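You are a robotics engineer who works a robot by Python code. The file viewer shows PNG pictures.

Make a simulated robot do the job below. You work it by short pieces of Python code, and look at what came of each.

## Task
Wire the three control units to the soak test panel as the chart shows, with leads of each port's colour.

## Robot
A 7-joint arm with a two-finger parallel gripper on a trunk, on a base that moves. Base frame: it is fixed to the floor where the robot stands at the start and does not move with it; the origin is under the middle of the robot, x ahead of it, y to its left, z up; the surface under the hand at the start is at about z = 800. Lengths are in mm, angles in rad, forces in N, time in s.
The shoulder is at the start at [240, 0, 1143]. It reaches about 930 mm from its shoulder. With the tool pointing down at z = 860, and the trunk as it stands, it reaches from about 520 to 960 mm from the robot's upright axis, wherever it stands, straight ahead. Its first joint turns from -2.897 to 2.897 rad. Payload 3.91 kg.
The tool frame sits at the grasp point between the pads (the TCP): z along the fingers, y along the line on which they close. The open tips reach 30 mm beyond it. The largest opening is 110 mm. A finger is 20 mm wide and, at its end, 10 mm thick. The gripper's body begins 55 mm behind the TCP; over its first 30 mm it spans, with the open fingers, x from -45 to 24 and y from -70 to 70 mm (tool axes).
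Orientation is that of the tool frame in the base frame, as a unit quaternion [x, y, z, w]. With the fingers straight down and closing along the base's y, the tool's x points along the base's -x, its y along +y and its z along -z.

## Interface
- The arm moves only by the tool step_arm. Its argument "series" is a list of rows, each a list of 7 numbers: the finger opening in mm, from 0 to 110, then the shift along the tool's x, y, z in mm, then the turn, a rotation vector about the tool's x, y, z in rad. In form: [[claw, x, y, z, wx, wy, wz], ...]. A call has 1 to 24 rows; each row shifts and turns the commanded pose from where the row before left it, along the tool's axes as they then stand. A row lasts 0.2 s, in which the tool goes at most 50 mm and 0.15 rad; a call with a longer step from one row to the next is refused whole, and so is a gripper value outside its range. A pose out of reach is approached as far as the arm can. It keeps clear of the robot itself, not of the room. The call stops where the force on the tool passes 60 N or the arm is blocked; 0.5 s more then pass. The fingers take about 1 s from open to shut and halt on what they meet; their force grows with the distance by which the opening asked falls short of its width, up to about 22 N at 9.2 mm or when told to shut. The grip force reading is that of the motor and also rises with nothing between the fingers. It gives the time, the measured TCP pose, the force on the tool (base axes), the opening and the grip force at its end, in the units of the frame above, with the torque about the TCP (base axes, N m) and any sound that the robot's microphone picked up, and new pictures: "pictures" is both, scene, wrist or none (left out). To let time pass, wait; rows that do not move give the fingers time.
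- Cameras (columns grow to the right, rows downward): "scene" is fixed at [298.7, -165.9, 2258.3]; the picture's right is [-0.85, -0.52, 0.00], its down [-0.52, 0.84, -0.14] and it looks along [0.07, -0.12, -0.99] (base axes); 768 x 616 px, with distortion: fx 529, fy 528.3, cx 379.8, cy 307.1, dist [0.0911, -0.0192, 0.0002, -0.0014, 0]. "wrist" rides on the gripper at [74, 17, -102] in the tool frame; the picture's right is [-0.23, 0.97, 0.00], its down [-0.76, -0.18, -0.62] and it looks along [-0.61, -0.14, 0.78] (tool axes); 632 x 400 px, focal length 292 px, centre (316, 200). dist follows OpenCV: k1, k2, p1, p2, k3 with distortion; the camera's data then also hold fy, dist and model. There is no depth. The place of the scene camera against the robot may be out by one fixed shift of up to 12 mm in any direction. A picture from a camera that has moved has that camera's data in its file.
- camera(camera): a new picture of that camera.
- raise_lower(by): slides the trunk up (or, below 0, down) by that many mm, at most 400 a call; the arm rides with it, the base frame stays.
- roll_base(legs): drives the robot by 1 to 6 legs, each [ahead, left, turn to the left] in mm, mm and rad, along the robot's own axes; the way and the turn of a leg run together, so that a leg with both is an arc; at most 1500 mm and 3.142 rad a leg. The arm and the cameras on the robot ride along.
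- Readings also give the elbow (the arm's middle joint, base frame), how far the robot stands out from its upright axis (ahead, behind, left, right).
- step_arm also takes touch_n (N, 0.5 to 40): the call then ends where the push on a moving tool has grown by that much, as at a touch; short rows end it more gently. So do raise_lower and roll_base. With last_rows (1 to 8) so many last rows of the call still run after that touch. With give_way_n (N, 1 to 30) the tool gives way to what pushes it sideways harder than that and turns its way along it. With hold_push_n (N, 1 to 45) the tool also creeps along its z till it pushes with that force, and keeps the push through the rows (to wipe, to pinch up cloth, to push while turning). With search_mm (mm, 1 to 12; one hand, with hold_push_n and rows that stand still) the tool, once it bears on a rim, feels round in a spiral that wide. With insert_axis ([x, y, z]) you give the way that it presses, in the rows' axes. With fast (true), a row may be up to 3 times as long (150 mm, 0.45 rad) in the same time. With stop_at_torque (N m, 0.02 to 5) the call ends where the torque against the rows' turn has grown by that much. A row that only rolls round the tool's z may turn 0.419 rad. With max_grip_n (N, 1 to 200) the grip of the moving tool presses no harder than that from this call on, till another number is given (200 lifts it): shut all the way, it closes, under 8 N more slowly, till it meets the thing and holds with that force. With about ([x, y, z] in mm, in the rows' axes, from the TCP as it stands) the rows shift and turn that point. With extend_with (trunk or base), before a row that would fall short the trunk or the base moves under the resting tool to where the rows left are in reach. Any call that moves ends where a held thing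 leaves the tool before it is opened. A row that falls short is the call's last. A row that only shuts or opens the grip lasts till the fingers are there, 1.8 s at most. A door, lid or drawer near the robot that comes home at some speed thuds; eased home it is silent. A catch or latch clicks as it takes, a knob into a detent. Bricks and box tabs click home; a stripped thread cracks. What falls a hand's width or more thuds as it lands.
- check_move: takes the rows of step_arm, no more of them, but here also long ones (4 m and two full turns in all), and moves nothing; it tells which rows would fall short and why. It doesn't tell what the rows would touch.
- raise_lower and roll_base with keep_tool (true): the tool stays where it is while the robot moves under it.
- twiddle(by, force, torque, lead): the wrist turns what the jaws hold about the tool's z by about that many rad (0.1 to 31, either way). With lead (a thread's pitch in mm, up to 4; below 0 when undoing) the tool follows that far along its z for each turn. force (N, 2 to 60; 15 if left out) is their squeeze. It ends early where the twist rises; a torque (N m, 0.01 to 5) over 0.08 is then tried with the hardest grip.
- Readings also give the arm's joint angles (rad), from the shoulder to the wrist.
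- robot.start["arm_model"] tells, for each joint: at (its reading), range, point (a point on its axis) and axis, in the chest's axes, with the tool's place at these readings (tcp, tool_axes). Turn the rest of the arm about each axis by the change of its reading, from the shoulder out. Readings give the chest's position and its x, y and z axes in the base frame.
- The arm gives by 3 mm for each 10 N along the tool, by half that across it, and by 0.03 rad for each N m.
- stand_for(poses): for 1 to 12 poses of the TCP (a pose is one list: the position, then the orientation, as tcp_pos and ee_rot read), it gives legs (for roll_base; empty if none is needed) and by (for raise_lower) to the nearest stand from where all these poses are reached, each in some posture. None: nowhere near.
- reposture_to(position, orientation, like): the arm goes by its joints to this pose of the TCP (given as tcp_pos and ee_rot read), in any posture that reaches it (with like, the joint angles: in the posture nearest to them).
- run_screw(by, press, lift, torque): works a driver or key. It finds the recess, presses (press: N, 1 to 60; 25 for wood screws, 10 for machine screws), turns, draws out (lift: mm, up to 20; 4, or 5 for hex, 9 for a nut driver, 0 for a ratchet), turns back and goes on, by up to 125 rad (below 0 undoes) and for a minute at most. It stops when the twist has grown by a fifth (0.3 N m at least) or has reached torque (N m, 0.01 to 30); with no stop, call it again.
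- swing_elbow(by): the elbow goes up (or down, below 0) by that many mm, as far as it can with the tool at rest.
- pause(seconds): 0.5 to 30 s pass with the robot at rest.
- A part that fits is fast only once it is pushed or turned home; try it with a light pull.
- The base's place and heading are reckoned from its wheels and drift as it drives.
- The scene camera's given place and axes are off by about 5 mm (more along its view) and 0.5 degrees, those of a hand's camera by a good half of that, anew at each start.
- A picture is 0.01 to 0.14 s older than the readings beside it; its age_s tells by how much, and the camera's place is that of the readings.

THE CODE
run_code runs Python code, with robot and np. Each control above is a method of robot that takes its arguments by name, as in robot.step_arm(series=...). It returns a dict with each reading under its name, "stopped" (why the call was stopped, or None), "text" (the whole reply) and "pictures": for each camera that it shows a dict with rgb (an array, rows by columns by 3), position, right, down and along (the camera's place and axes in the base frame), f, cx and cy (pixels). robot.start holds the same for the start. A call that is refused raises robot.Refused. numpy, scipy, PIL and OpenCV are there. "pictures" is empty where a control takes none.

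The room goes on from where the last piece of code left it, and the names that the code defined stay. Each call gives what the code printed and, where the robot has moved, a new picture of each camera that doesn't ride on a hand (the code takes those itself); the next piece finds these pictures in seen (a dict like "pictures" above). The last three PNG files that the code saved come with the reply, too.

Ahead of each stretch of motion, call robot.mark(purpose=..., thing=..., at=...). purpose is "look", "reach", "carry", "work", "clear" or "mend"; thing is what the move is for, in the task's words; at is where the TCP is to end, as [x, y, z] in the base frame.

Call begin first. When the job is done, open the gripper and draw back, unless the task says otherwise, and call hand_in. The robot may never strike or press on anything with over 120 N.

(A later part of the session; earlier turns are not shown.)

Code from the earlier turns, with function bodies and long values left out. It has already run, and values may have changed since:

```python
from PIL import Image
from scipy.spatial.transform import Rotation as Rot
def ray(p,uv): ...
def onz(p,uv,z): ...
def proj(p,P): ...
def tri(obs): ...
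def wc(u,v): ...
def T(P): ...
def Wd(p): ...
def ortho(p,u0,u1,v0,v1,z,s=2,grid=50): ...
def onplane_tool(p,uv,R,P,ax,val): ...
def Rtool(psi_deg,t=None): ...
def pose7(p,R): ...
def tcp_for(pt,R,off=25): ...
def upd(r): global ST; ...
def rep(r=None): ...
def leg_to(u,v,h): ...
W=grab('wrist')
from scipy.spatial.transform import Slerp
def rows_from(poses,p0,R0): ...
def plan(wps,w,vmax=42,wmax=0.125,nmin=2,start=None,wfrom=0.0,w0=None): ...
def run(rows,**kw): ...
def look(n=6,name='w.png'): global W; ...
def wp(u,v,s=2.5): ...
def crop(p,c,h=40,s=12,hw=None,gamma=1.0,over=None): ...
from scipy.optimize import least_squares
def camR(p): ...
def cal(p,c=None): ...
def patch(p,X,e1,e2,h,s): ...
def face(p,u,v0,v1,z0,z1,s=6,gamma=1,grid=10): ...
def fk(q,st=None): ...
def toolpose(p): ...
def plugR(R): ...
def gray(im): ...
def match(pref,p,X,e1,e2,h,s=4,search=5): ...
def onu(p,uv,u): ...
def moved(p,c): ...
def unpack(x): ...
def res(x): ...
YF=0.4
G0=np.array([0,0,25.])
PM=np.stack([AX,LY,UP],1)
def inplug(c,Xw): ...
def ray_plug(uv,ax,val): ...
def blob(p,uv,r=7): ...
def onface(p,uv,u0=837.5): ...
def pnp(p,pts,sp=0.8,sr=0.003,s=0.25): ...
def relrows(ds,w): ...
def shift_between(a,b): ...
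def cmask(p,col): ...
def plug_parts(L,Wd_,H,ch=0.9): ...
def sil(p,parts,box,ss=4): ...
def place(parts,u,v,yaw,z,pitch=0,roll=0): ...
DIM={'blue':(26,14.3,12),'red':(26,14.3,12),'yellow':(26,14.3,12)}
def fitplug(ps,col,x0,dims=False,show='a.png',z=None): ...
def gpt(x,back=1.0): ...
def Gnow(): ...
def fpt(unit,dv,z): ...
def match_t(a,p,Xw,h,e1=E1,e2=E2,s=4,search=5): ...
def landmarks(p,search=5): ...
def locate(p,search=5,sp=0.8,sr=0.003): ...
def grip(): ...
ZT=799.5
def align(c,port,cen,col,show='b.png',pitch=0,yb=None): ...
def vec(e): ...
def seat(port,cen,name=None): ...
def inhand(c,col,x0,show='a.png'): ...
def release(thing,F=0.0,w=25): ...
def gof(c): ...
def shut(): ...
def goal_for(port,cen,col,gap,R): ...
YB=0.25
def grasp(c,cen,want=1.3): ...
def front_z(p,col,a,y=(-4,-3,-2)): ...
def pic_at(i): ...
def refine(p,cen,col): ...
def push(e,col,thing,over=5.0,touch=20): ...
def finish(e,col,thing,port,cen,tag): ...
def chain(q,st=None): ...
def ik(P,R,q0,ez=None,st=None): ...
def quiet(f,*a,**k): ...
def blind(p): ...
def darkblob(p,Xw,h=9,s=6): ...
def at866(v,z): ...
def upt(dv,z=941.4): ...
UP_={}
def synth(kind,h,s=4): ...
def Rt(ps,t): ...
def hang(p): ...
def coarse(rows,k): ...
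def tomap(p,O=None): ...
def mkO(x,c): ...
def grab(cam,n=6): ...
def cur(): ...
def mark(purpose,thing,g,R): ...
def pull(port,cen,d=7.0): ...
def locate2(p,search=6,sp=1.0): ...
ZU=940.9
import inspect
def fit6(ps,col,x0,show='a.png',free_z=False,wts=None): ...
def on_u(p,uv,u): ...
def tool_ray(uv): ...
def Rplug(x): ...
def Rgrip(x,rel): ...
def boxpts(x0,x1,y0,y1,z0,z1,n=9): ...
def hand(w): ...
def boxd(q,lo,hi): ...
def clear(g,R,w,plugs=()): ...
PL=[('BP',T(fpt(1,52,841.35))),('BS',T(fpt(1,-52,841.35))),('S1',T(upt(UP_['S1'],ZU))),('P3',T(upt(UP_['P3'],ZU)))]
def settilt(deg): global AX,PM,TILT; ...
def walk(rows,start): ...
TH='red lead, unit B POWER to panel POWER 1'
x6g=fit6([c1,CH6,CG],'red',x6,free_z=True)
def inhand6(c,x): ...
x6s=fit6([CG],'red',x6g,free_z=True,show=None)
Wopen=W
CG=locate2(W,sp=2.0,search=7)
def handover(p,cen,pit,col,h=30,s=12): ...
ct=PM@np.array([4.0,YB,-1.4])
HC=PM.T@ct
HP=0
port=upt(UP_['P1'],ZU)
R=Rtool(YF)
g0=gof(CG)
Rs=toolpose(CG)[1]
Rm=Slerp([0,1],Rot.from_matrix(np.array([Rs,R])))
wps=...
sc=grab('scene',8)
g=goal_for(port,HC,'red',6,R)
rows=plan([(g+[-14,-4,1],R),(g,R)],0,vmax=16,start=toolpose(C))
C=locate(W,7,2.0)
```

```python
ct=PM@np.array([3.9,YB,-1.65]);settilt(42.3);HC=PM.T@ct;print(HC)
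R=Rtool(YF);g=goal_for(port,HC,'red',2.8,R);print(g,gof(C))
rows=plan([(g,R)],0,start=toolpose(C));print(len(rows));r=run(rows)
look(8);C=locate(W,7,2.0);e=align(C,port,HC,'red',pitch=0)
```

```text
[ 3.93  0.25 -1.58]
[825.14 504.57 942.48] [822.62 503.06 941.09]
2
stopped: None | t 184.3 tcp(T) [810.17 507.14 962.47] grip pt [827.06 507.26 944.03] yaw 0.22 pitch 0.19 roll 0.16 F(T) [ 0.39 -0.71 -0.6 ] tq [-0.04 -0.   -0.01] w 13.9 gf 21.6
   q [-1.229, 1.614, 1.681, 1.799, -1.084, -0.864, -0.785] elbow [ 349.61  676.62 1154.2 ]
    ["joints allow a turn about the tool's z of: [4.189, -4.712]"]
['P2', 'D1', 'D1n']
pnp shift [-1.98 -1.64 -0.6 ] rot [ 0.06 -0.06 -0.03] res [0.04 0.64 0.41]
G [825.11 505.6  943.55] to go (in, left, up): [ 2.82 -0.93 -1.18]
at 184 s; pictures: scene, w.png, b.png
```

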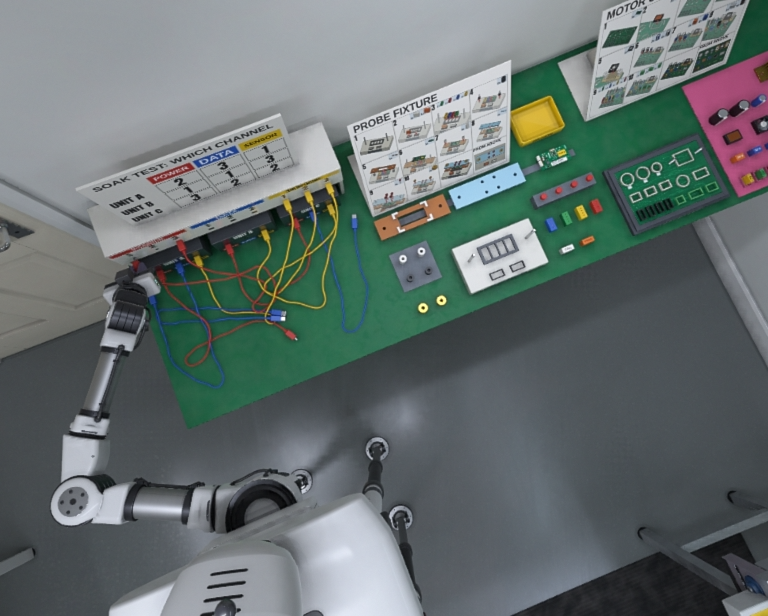

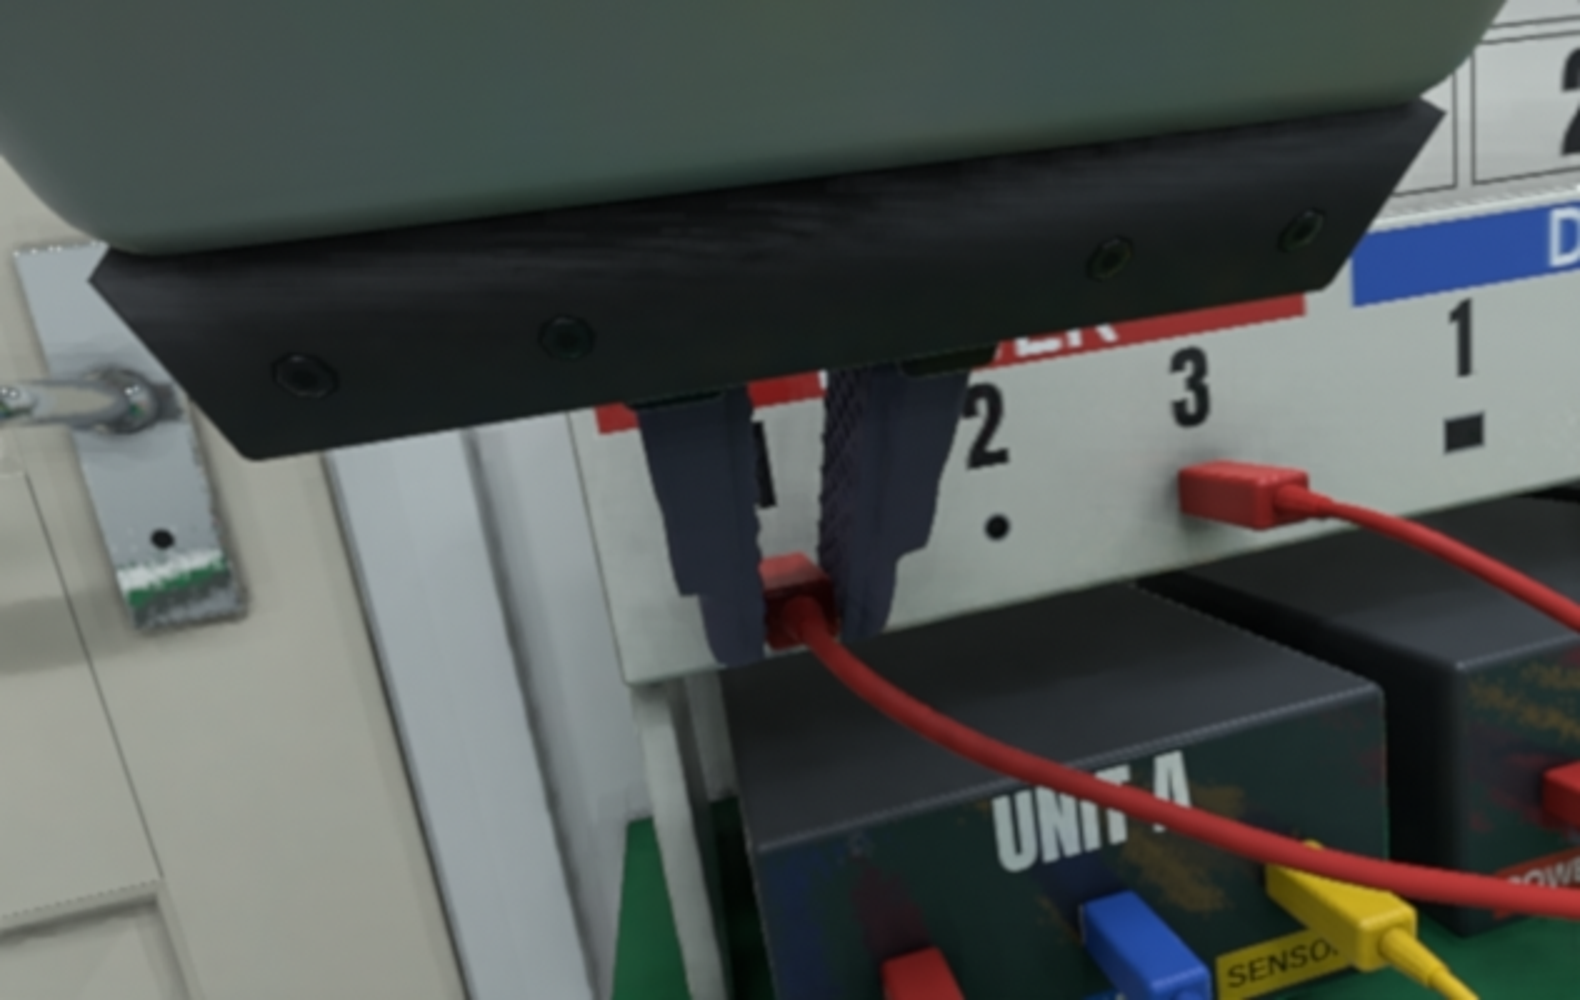

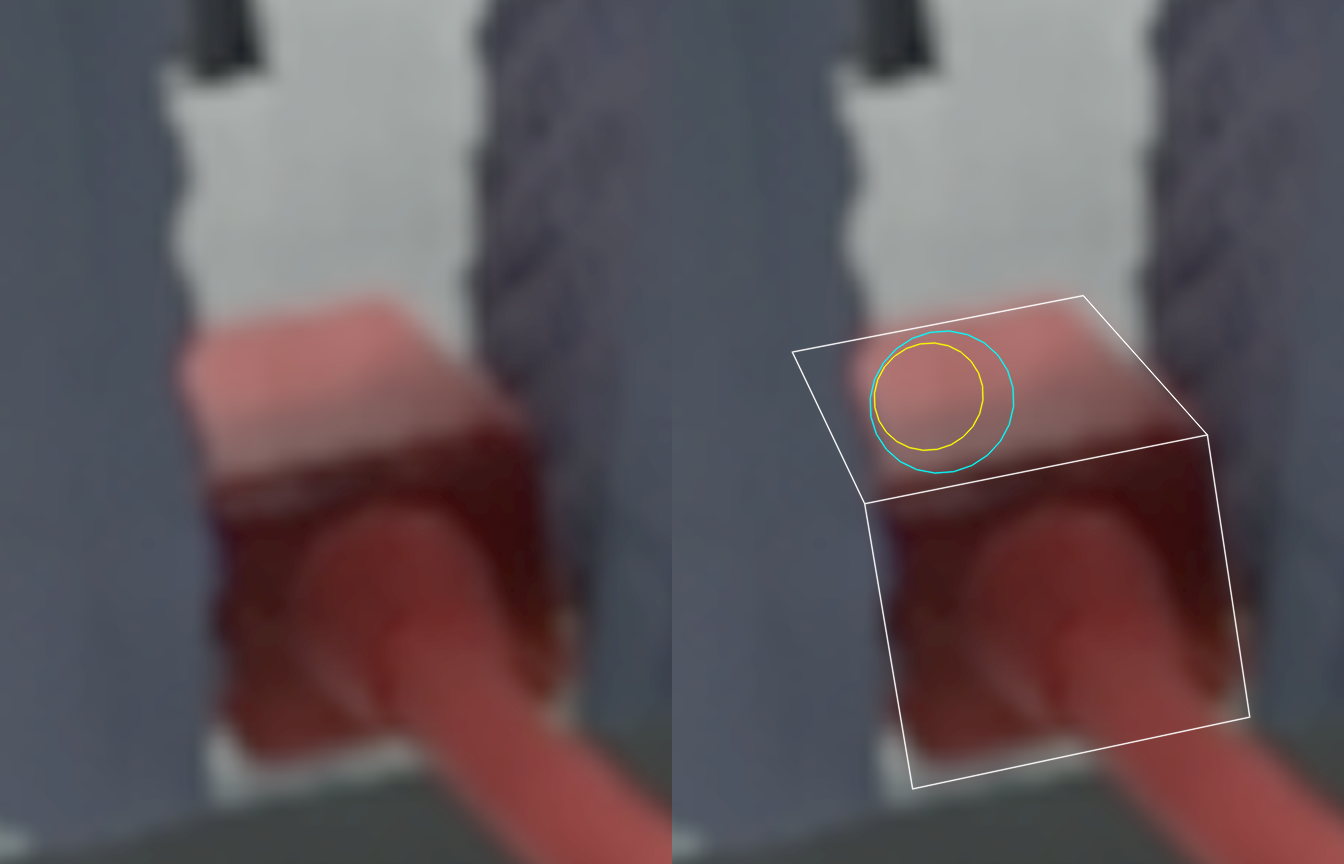

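```python
C,F=finish(np.array([e[0],-0.55,-0.7]),'red',TH,port,HC,'P1')
sc=grab('scene',10)
Image.fromarray(ortho(sc,500,900,100,580,803,3.0,50)).save('s.png')
```

```text
stopped: None | t 186.3 tcp(T) [821.28 505.07 961.04] grip pt [837.94 505.17 942.4 ] yaw 0.28 pitch -0.48 roll 0.06 F(T) [-14.2   -0.17  -0.4 ] tq [-0.05  0.24 -0.05] w 13.8 gf 21.4
   q [-1.194, 1.609, 1.677, 1.752, -1.108, -0.871, -0.759] elbow [ 361.05  671.57 1155.  ]
    ["joints allow a turn about the tool's z of: [4.189, -4.712]", 'heard: snap']
stopped: None | t 186.9 tcp(T) [820.5  504.61 961.33] grip pt [837.37 504.64 942.88] yaw 0.22 pitch 0.13 roll -0.10 F(T) [ 3.37 -0.9   1.1 ] tq [-0.05 -0.06 -0.04] w 13.8 gf 22.2
   q [-1.203, 1.607, 1.684, 1.761, -1.091, -0.857, -0.773] elbow [ 362.41  672.93 1153.7 ]
    ["joints allow a turn about the tool's z of: [4.189, -4.712]"]
['P2', 'D1', 'D1n']
pnp shift [-0.7  -0.21 -0.24] rot [ 0.08 -0.04 -0.11] res [0.02 0.62 0.56]
port in plug frame [17.7   0.78 -1.86]  body-to-face gap 0.77
pull force 3.4
at 187 s; pictures: scene, w.png, s.png
```

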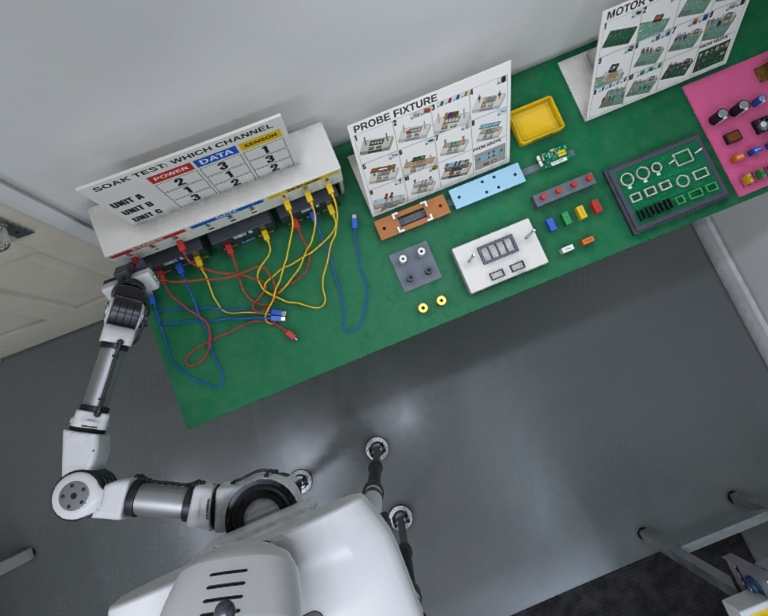

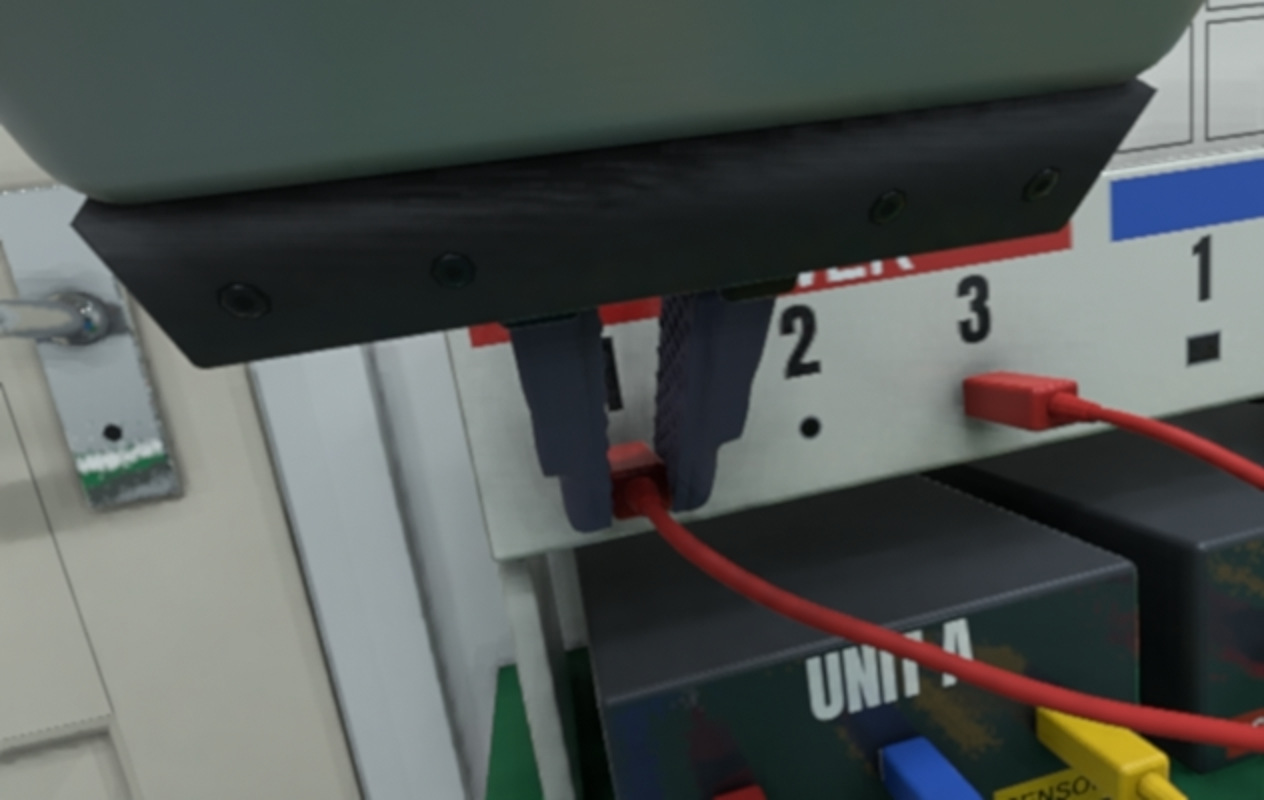

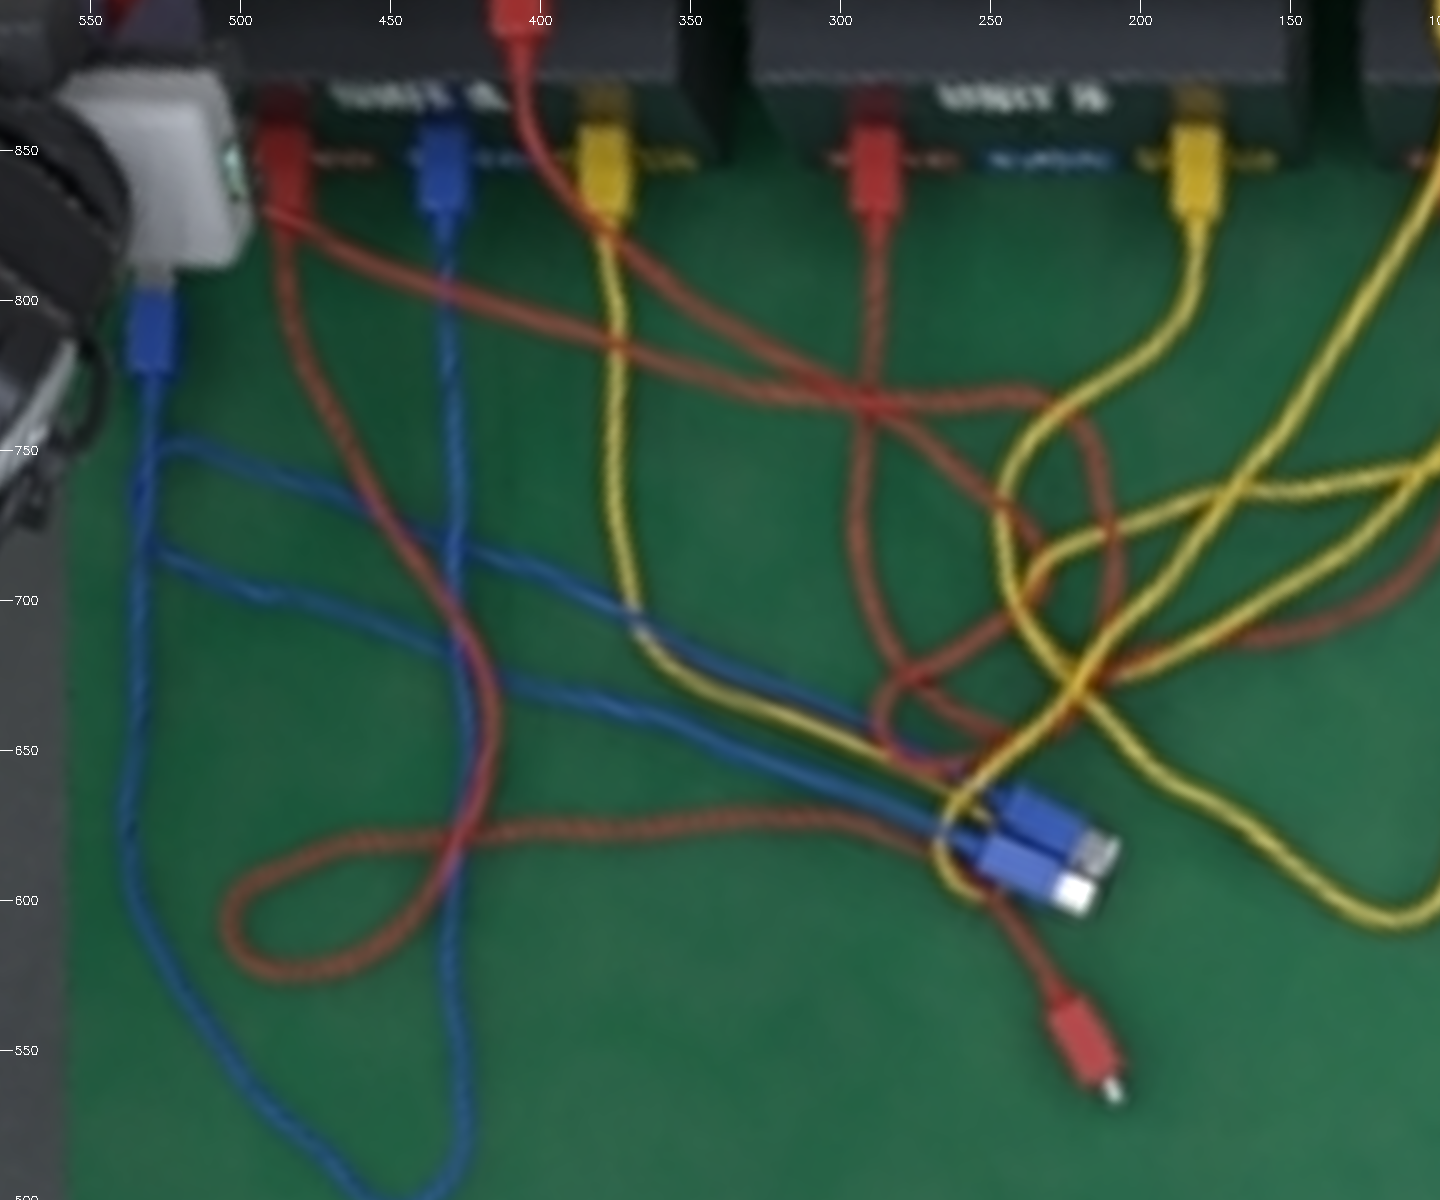

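```python
C=release(TH,F)
g0=gof(C);Rs=toolpose(C)[1];print(g0)
settilt(25)
TH='blue lead, unit B DATA to panel DATA 1'
Rg=Rtool(-114);gg=np.array([600,253.5,821.]);gh=gg-T(Rg[:,2])*46;print(gh)
wps=[(g0+[-17,0,22],Rs),(np.array([745,445,968.]),Rtool(-32,np.radians(35))),(np.array([640,315,925.]),Rtool(-96,np.radians(27))),(gh,Rg)]
rows=plan(wps,25,start=toolpose(C));print(len(rows))
ck=robot.check_move(series=rows[:24])['text'];print(ck)
if 'every row' in ck:
    mark('reach',TH,gg,Rg);r=run(rows)
    look(8);C=blind(W);print(gof(C))
```

```text
['P2', 'D1', 'D1n']
pnp shift [-1.61 -1.1  -1.35] rot [ 0.05  0.03 -0.11] res [0.08 0.75 0.51]
[836.17 504.93 942.75]
[607.91 271.26 862.69]
19
every row is in reach
stopped: None | t 191.9 tcp(T) [610.58 279.76 884.53] grip pt [606.34 270.14 861.85] yaw -113.84 pitch -0.12 roll 0.04 F(T) [ 0.42 -0.07 -0.3 ] tq [ 0.04 -0.01  0.01] w 25.1 gf 0.1
   q [-1.031, 1.475, 1.7, 1.965, -1.82, -1.281, 1.114] elbow [ 411.91  638.53 1105.7 ]
    ["joints allow a turn about the tool's z of: [1.92, -4.538]"]
G readings [[606.34 270.14 862.41]
 [612.3  280.75 863.01]
 [611.76 281.32 863.44]]
[606.34 270.14 863.06]
at 192 s; pictures: scene, w.png
```

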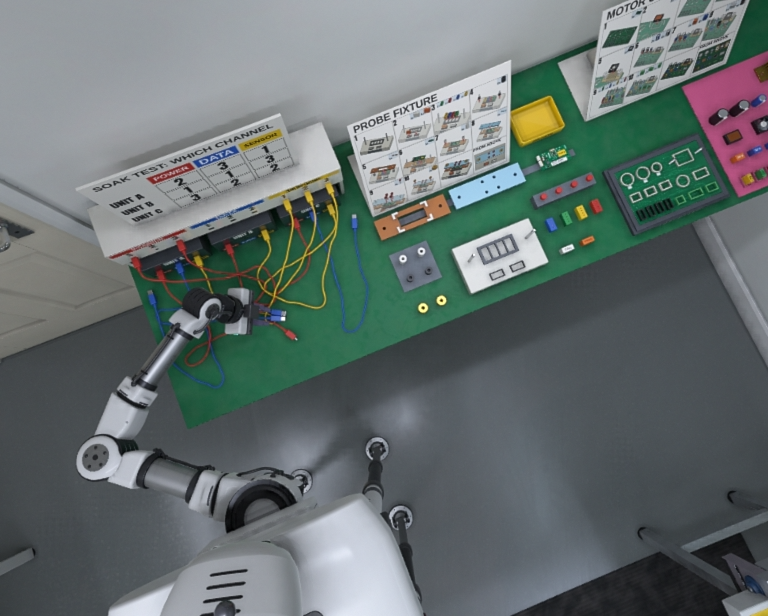

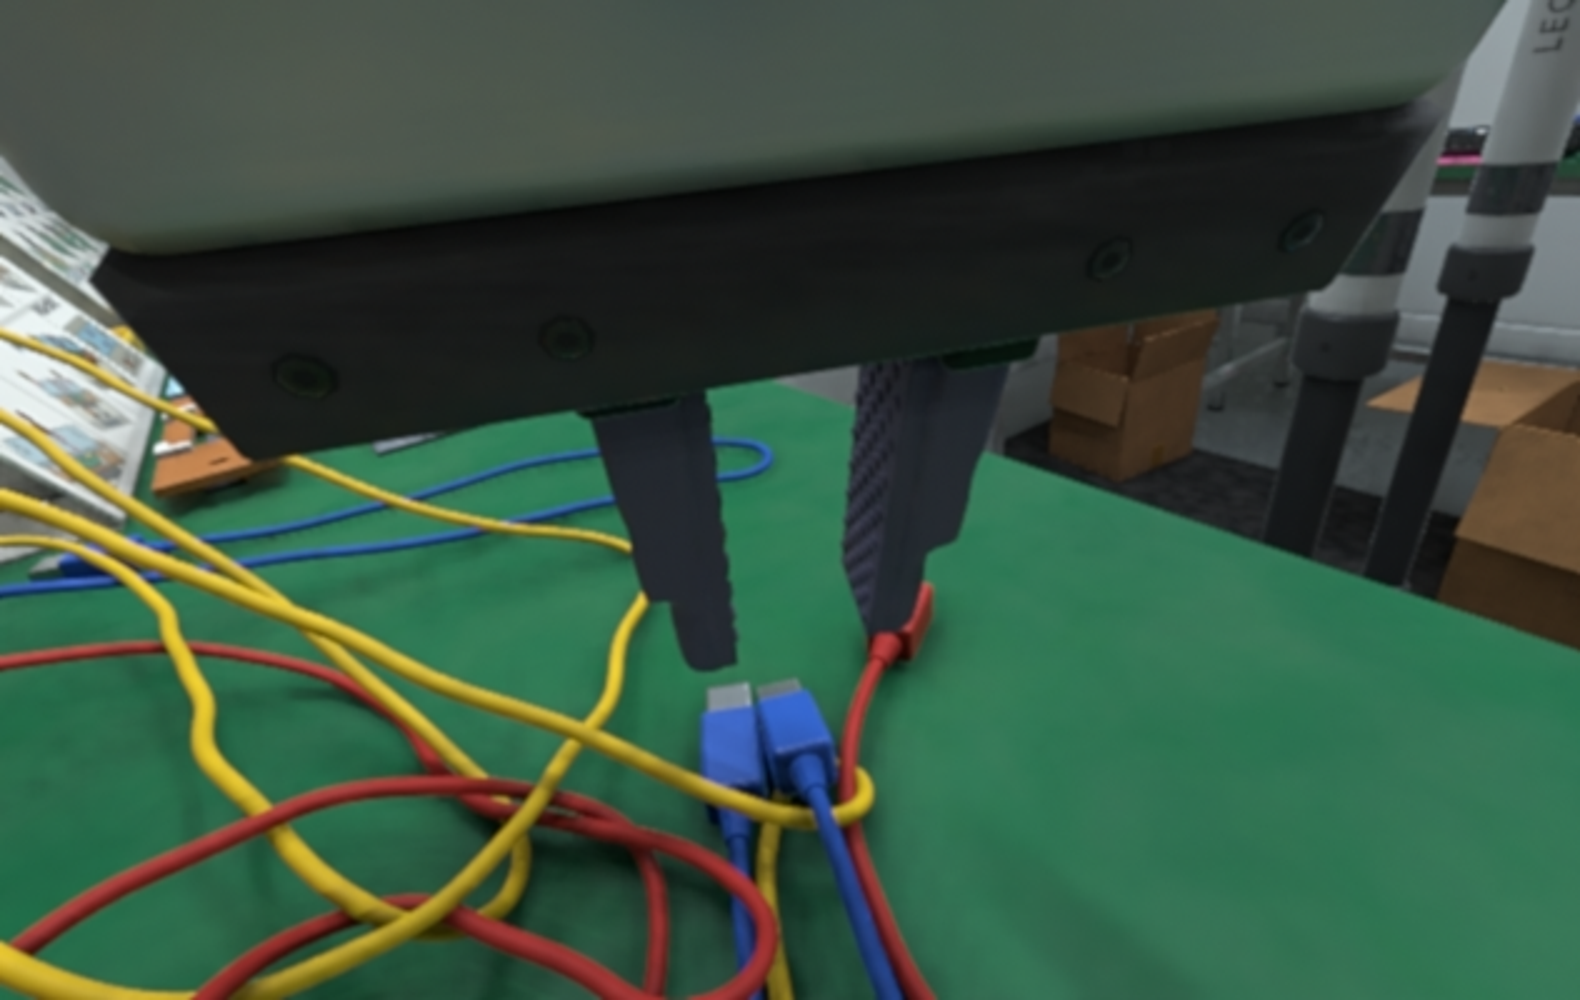

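```python
CHb=C
im,mp=crop(C,wp(785,770),50,11,gamma=0.7,hw=56)
Image.fromarray(im).save('b.png')
sc=grab('scene',16);SCb=sc
Image.fromarray(ortho(sc,570,660,190,300,803,10,10)).save('s.png')
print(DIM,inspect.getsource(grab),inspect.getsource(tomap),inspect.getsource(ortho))
```

```text
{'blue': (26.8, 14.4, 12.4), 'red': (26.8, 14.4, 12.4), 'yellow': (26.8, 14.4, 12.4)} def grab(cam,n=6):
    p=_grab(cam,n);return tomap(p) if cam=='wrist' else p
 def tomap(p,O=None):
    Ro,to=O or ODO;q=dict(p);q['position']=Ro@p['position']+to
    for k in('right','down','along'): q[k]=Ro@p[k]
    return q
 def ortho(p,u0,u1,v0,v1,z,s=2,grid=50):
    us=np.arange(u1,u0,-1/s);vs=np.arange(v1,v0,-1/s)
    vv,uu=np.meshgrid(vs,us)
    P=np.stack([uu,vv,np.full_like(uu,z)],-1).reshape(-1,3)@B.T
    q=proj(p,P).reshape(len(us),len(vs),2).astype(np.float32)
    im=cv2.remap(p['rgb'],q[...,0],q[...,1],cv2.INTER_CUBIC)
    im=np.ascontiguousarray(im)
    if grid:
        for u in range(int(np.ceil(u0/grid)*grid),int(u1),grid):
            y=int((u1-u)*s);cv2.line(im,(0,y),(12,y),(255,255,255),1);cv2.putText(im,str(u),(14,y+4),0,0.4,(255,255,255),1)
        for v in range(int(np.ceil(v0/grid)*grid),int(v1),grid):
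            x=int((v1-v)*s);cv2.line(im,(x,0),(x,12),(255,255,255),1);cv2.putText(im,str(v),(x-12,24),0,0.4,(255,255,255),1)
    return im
at 192 s; pictures: b.png, s.png
```

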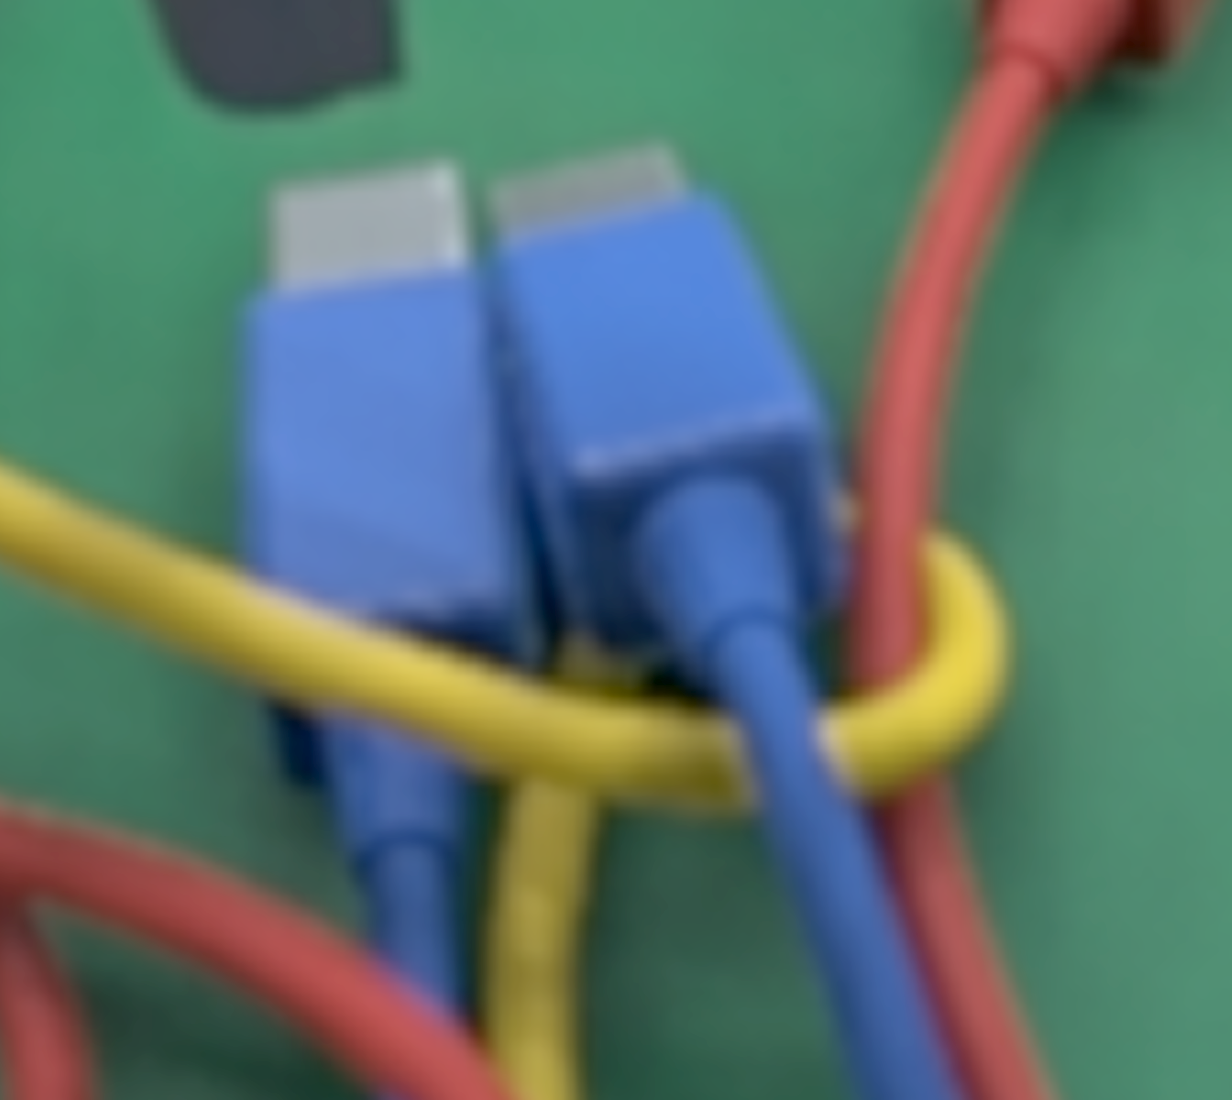

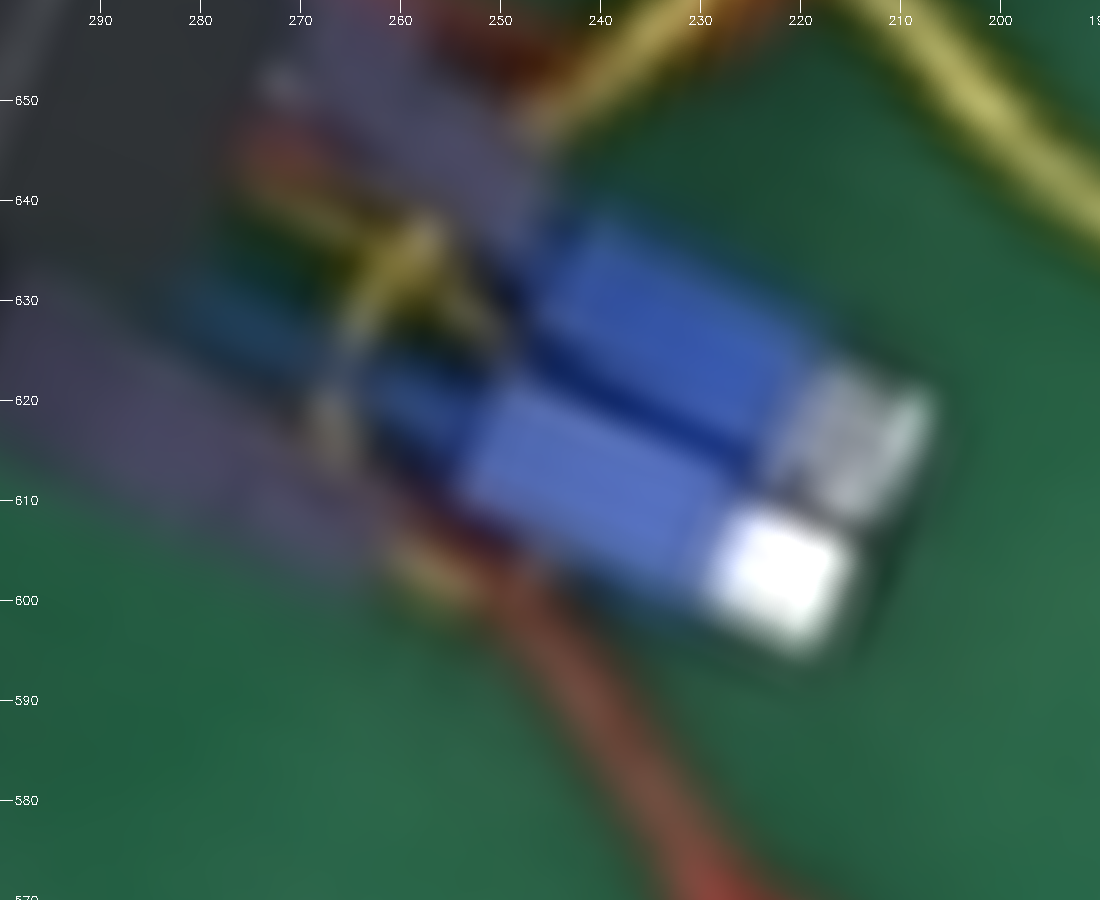

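```python
def bluepts():
    return dict(rl=(-13+.3,7-.3,6-.3),rr=(-13+.3,-7+.3,6-.3),fr=(13-.3,-7+.3,6-.3),fl=(13-.3,7-.3,6-.3),cl=(24,5.9,4.1),cr=(24,-5.9,4.1),rel=(-23,0,0),br=(-13+.3,-7+.3,-6+.3),bl=(-13+.3,7-.3,-6+.3))
BP_=bluepts()
def ptfit(obs,x0,ground=True,flat=False):
    """obs: list of (cam,name,uv,sigma)"""
    low=np.array([(24,5.9,-4.1),(24,-5.9,-4.1),(13,7,-6),(13,-7,-6),(-13,7,-6),(-13,-7,-6)])
    def f(x):
        o=[(proj(c,place([np.array([BP_[k]])],x[0],x[1],x[2],x[5],x[3],x[4])[0])[0]-uv)/s for c,k,uv,s in obs]
        if ground: o.append([(place([low],x[0],x[1],x[2],x[5],x[3],x[4])[0][:,2].min()-ZT)/0.4])
        if flat: o.append([x[3]/0.1,x[4]/0.1])
        return np.concatenate(o)
    so=least_squares(f,np.array(x0,float));cov_=np.linalg.inv(so.jac.T@so.jac)
    print(so.x,'sd',np.sqrt(np.diag(cov_)),'rms %.2f'%np.sqrt(np.mean(so.fun**2)),'lowest %.1f'%place([low],*so.x[:3],so.x[5],so.x[3],so.x[4])[0][:,2].min());return so.x
def showblue(c,xs,cen,h=50,s=11,hw=56,name='b.png'):
    ov=[]
    for x in xs:
        L,Wb,H=26,14,12
        e=[np.array([(-L/2,-Wb/2,H/2),(L/2,-Wb/2,H/2),(L/2,Wb/2,H/2),(-L/2,Wb/2,H/2),(-L/2,-Wb/2,H/2),(-L/2,-Wb/2,-H/2),(-L/2,Wb/2,-H/2),(-L/2,Wb/2,H/2)]),np.array([(13,5.9,4.1),(24,5.9,4.1),(24,-5.9,4.1),(13,-5.9,4.1)]),np.array([(-23,2.7*np.cos(a),2.7*np.sin(a)) for a in np.linspace(0,6.283,20)])]
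        ov+=[(q,(255,255,255)) for q in place(e,x[0],x[1],x[2],x[5],x[3],x[4])]
    im,m_=crop(c,cen,h,s,gamma=0.7,hw=hw,over=ov)
    if name: Image.fromarray(im).save(name)
    return im,m_
on=[(C,k,np.array(mp(*q)),s) for k,q,s in [('rl',(575,470),.6),('rr',(815,408),.6),('fr',(715,190),.6),('fl',(498,243),.7),('cl',(490,184),.4),('cr',(668,144),.4),('rel',(753,668),.6),('br',(840,598),1.)]]
of=[(C,k,np.array(mp(*q)),s) for k,q,s in [('fl',(250,300),.6),('fr',(478,267),.7),('rr',(515,597),.6),('cl',(272,186),.4),('cr',(457,161),.4),('rel',(408,885),.6)]]
xf=ptfit(of,(617,245,-115,0,0,805.6),flat=True);xf_=ptfit(of,(617,245,-115,0,0,805.6),ground=False)
xn=ptfit(on,(600,253,-114,-20,0,813));xn_=ptfit(on,xn,ground=False)
showblue(C,[xn,xf],wp(785,770));
```

```text
[ 616.34  249.06 -119.56    0.07    0.01  806.11] sd [0.22 0.4  0.41 0.1  0.1  0.38] rms 1.37 lowest 800.1
[ 619.36  255.71 -119.52   -1.08   -0.42  813.32] sd [1.15 2.48 0.42 1.36 1.71 2.75] rms 0.66 lowest 807.0
[ 601.2   255.76 -113.09  -12.96   -0.2   809.01] sd [0.29 0.47 0.42 0.5  1.31 0.5 ] rms 0.80 lowest 799.6
[ 603.19  259.04 -113.25  -13.94   -0.1   812.77] sd [1.27 2.1  0.42 0.78 1.26 2.4 ] rms 0.72 lowest 803.0
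at 192 s; pictures: b.png
```

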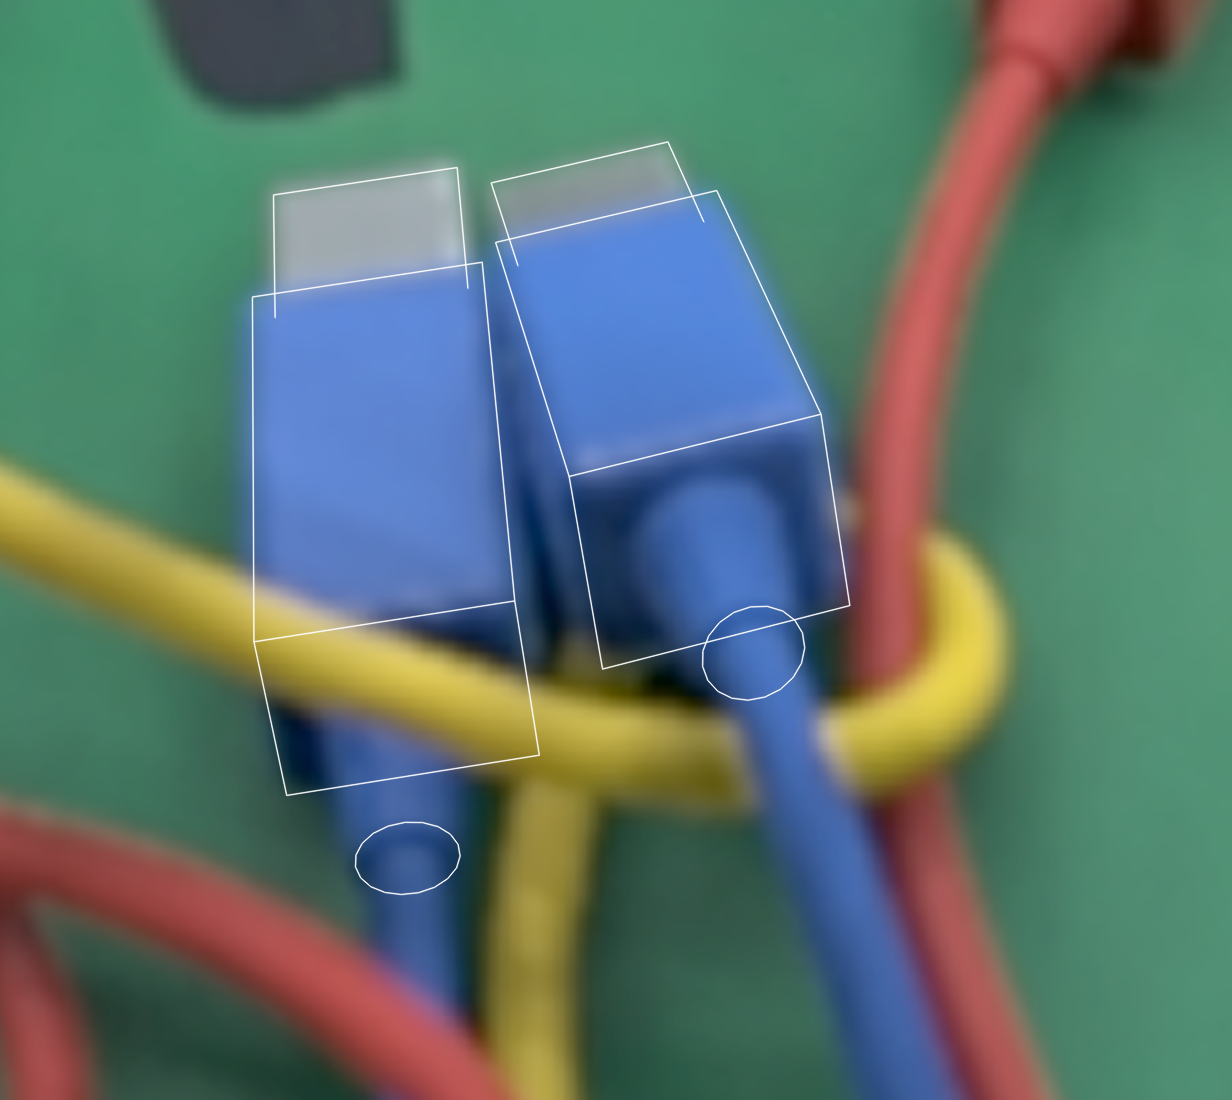

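```python
settilt(13)
print('at BD:',clear(T(fpt(1,0,841.35))+[-17,0,7],Rtool(YF),14,PL))
Rg=Rtool(xn[2],0.0);hd=np.array([np.cos(np.radians(xn[2])),np.sin(np.radians(xn[2])),0])
gg=np.array([xn[0],xn[1],816.6])-2.5*hd;print(gg)
mark('reach',TH,gg,Rg)
rows=plan([(gg+[0,0,22]-2*hd,Rtool(xn[2],np.radians(5))),(gg+[0,0,10],Rg)],20,vmax=16,start=toolpose(C));print(len(rows),robot.check_move(series=rows)['text'])
r=run(rows)
look(8);C=blind(W);print(gof(C))
im,mp2=showblue(C,[xn,xf],wp(785,680))
```

```text
at BD: {'body': 'panel 29', 'front': 'panel 9', 'back': 'panel 28', 'cam': 'units 110', 'tips': 'units 5', 'fing': 'units 12'}
[602.18 258.06 816.6 ]
6 every row is in reach
stopped: None | t 193.4 tcp(T) [603.55 258.77 851.9 ] grip pt [603.46 258.72 826.9 ] yaw -112.94 pitch -12.80 roll -0.14 F(T) [-0.23  0.32  0.1 ] tq [-0.04  0.06 -0.02] w 20.1 gf 0.0
   q [-0.81, 1.644, 1.845, 2.077, -1.504, -1.295, 0.705] elbow [ 470.37  585.8  1159.3 ]
    ["joints allow a turn about the tool's z of: [2.269, -3.665]"]
G readings [[603.46 258.72 827.46]
 [609.04 268.18 825.91]
 [608.56 266.58 827.32]]
[603.46 258.72 827.13]
at 193 s; pictures: scene, w.png, b.png
```

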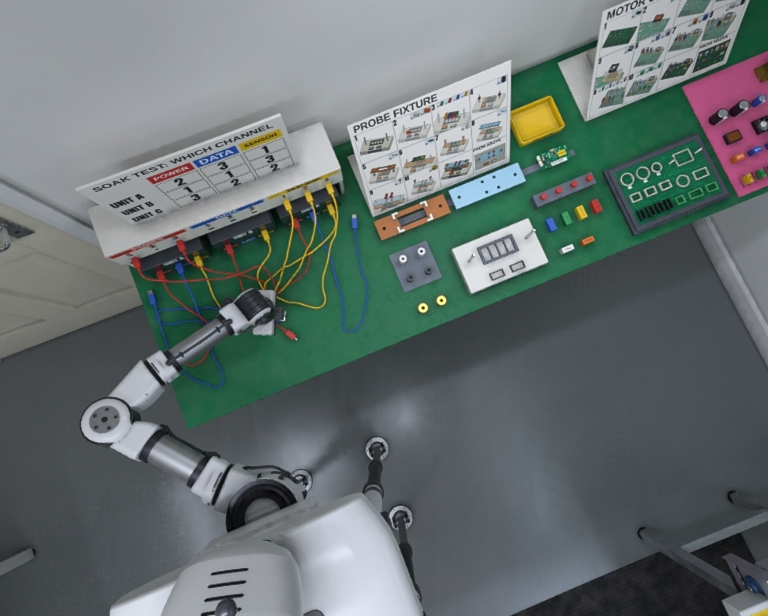

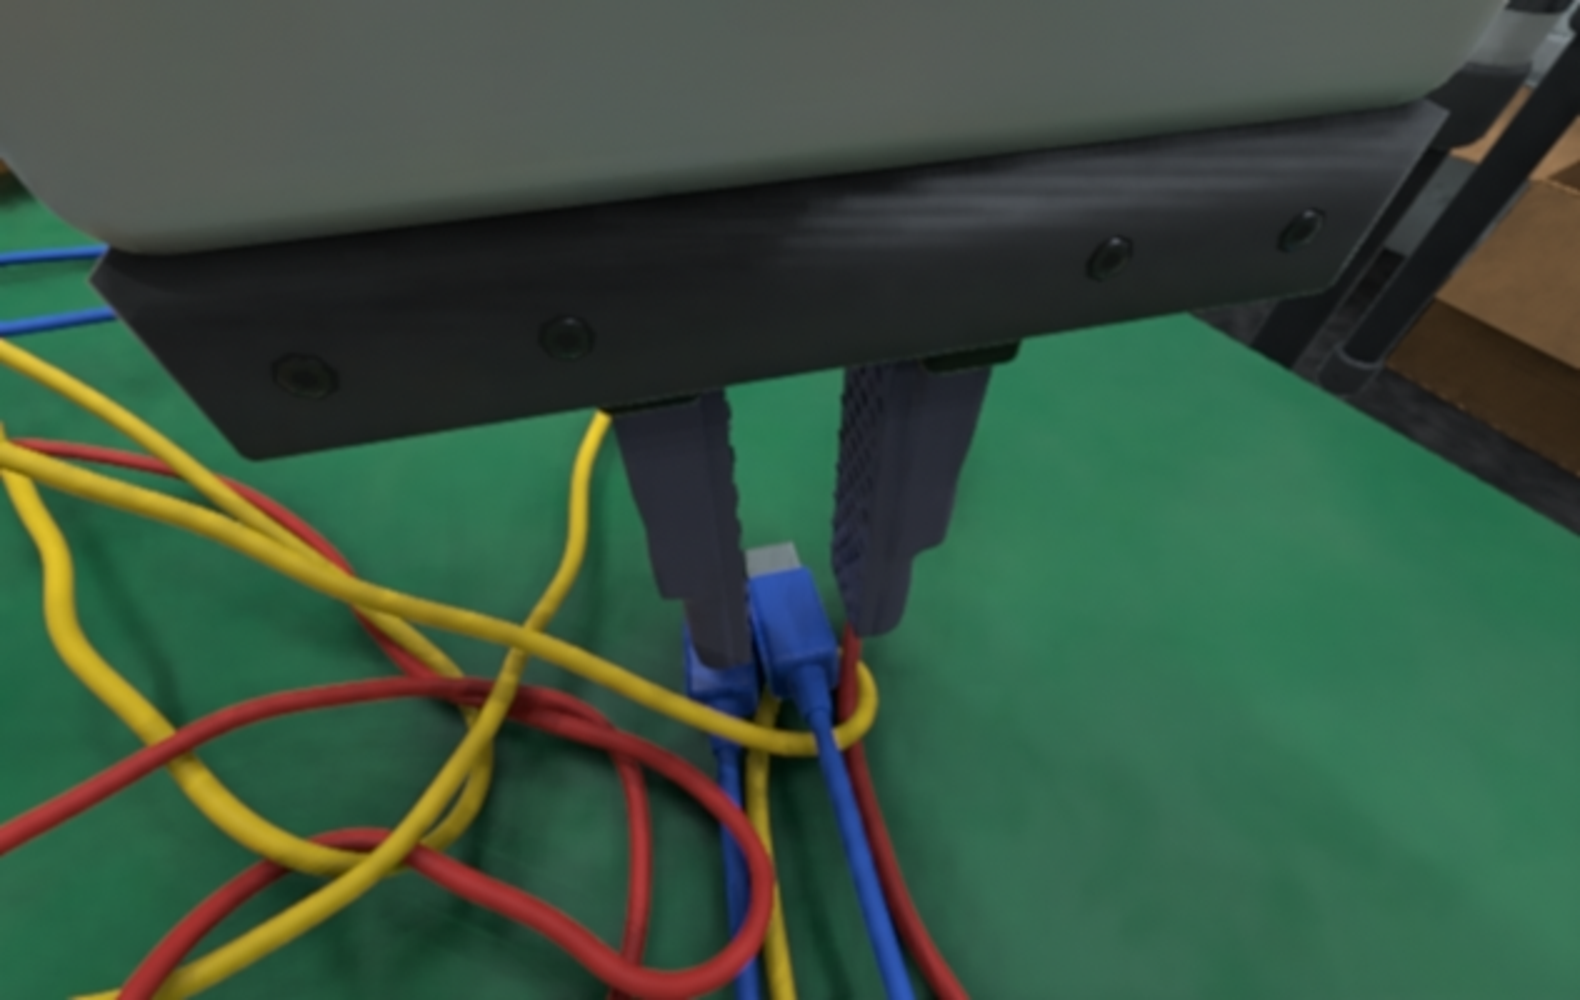

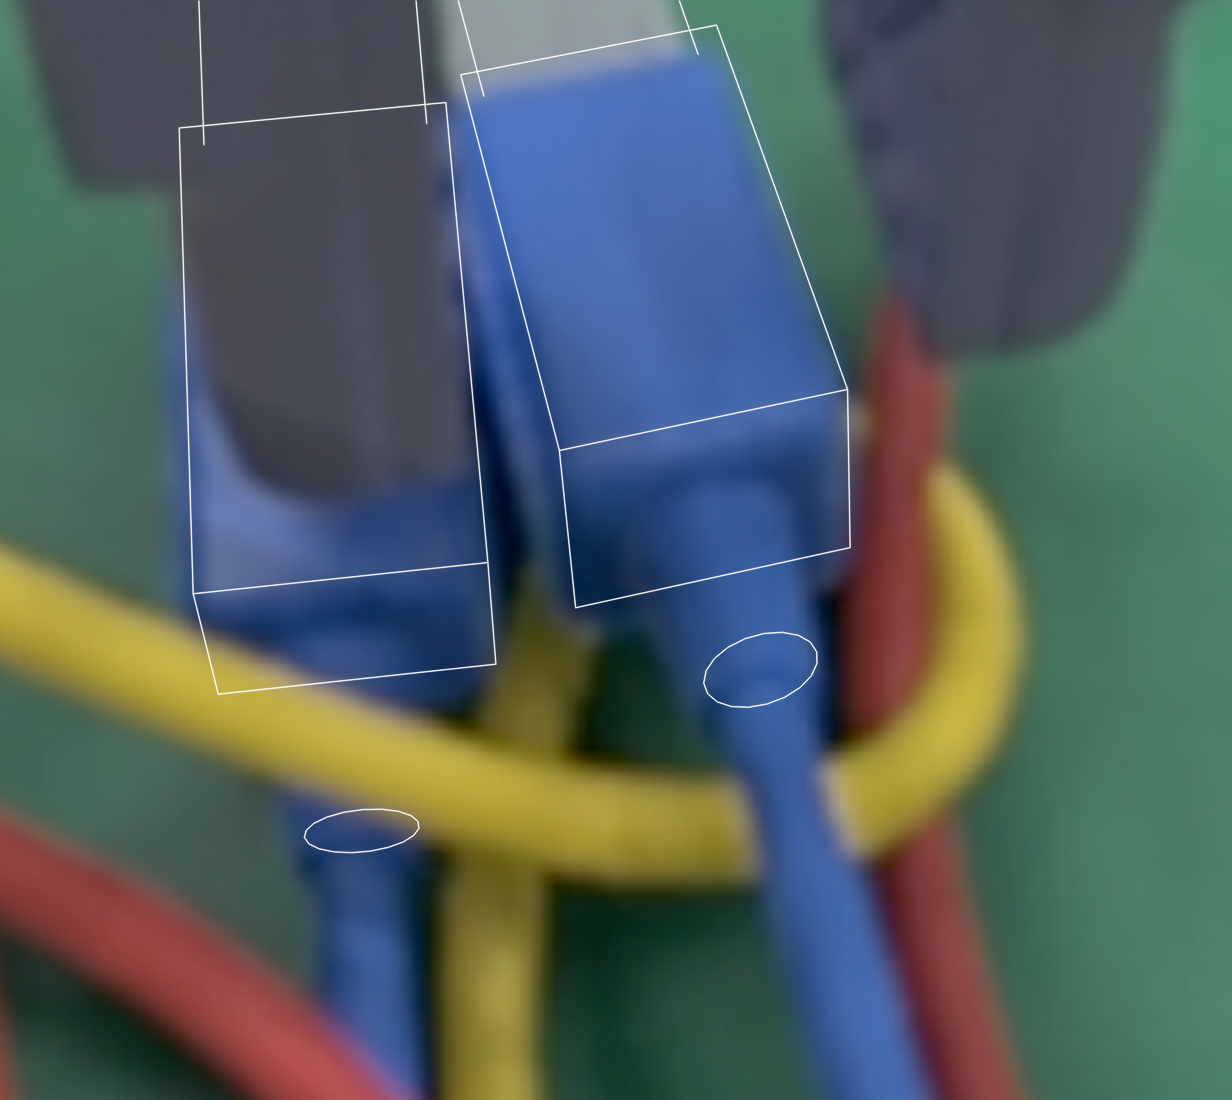

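```python
C2b=C
im,mp2=crop(C,wp(790,650),52,11,gamma=0.6,hw=40);Image.fromarray(im).save('b.png')
```

```text
at 193 s; pictures: b.png
```

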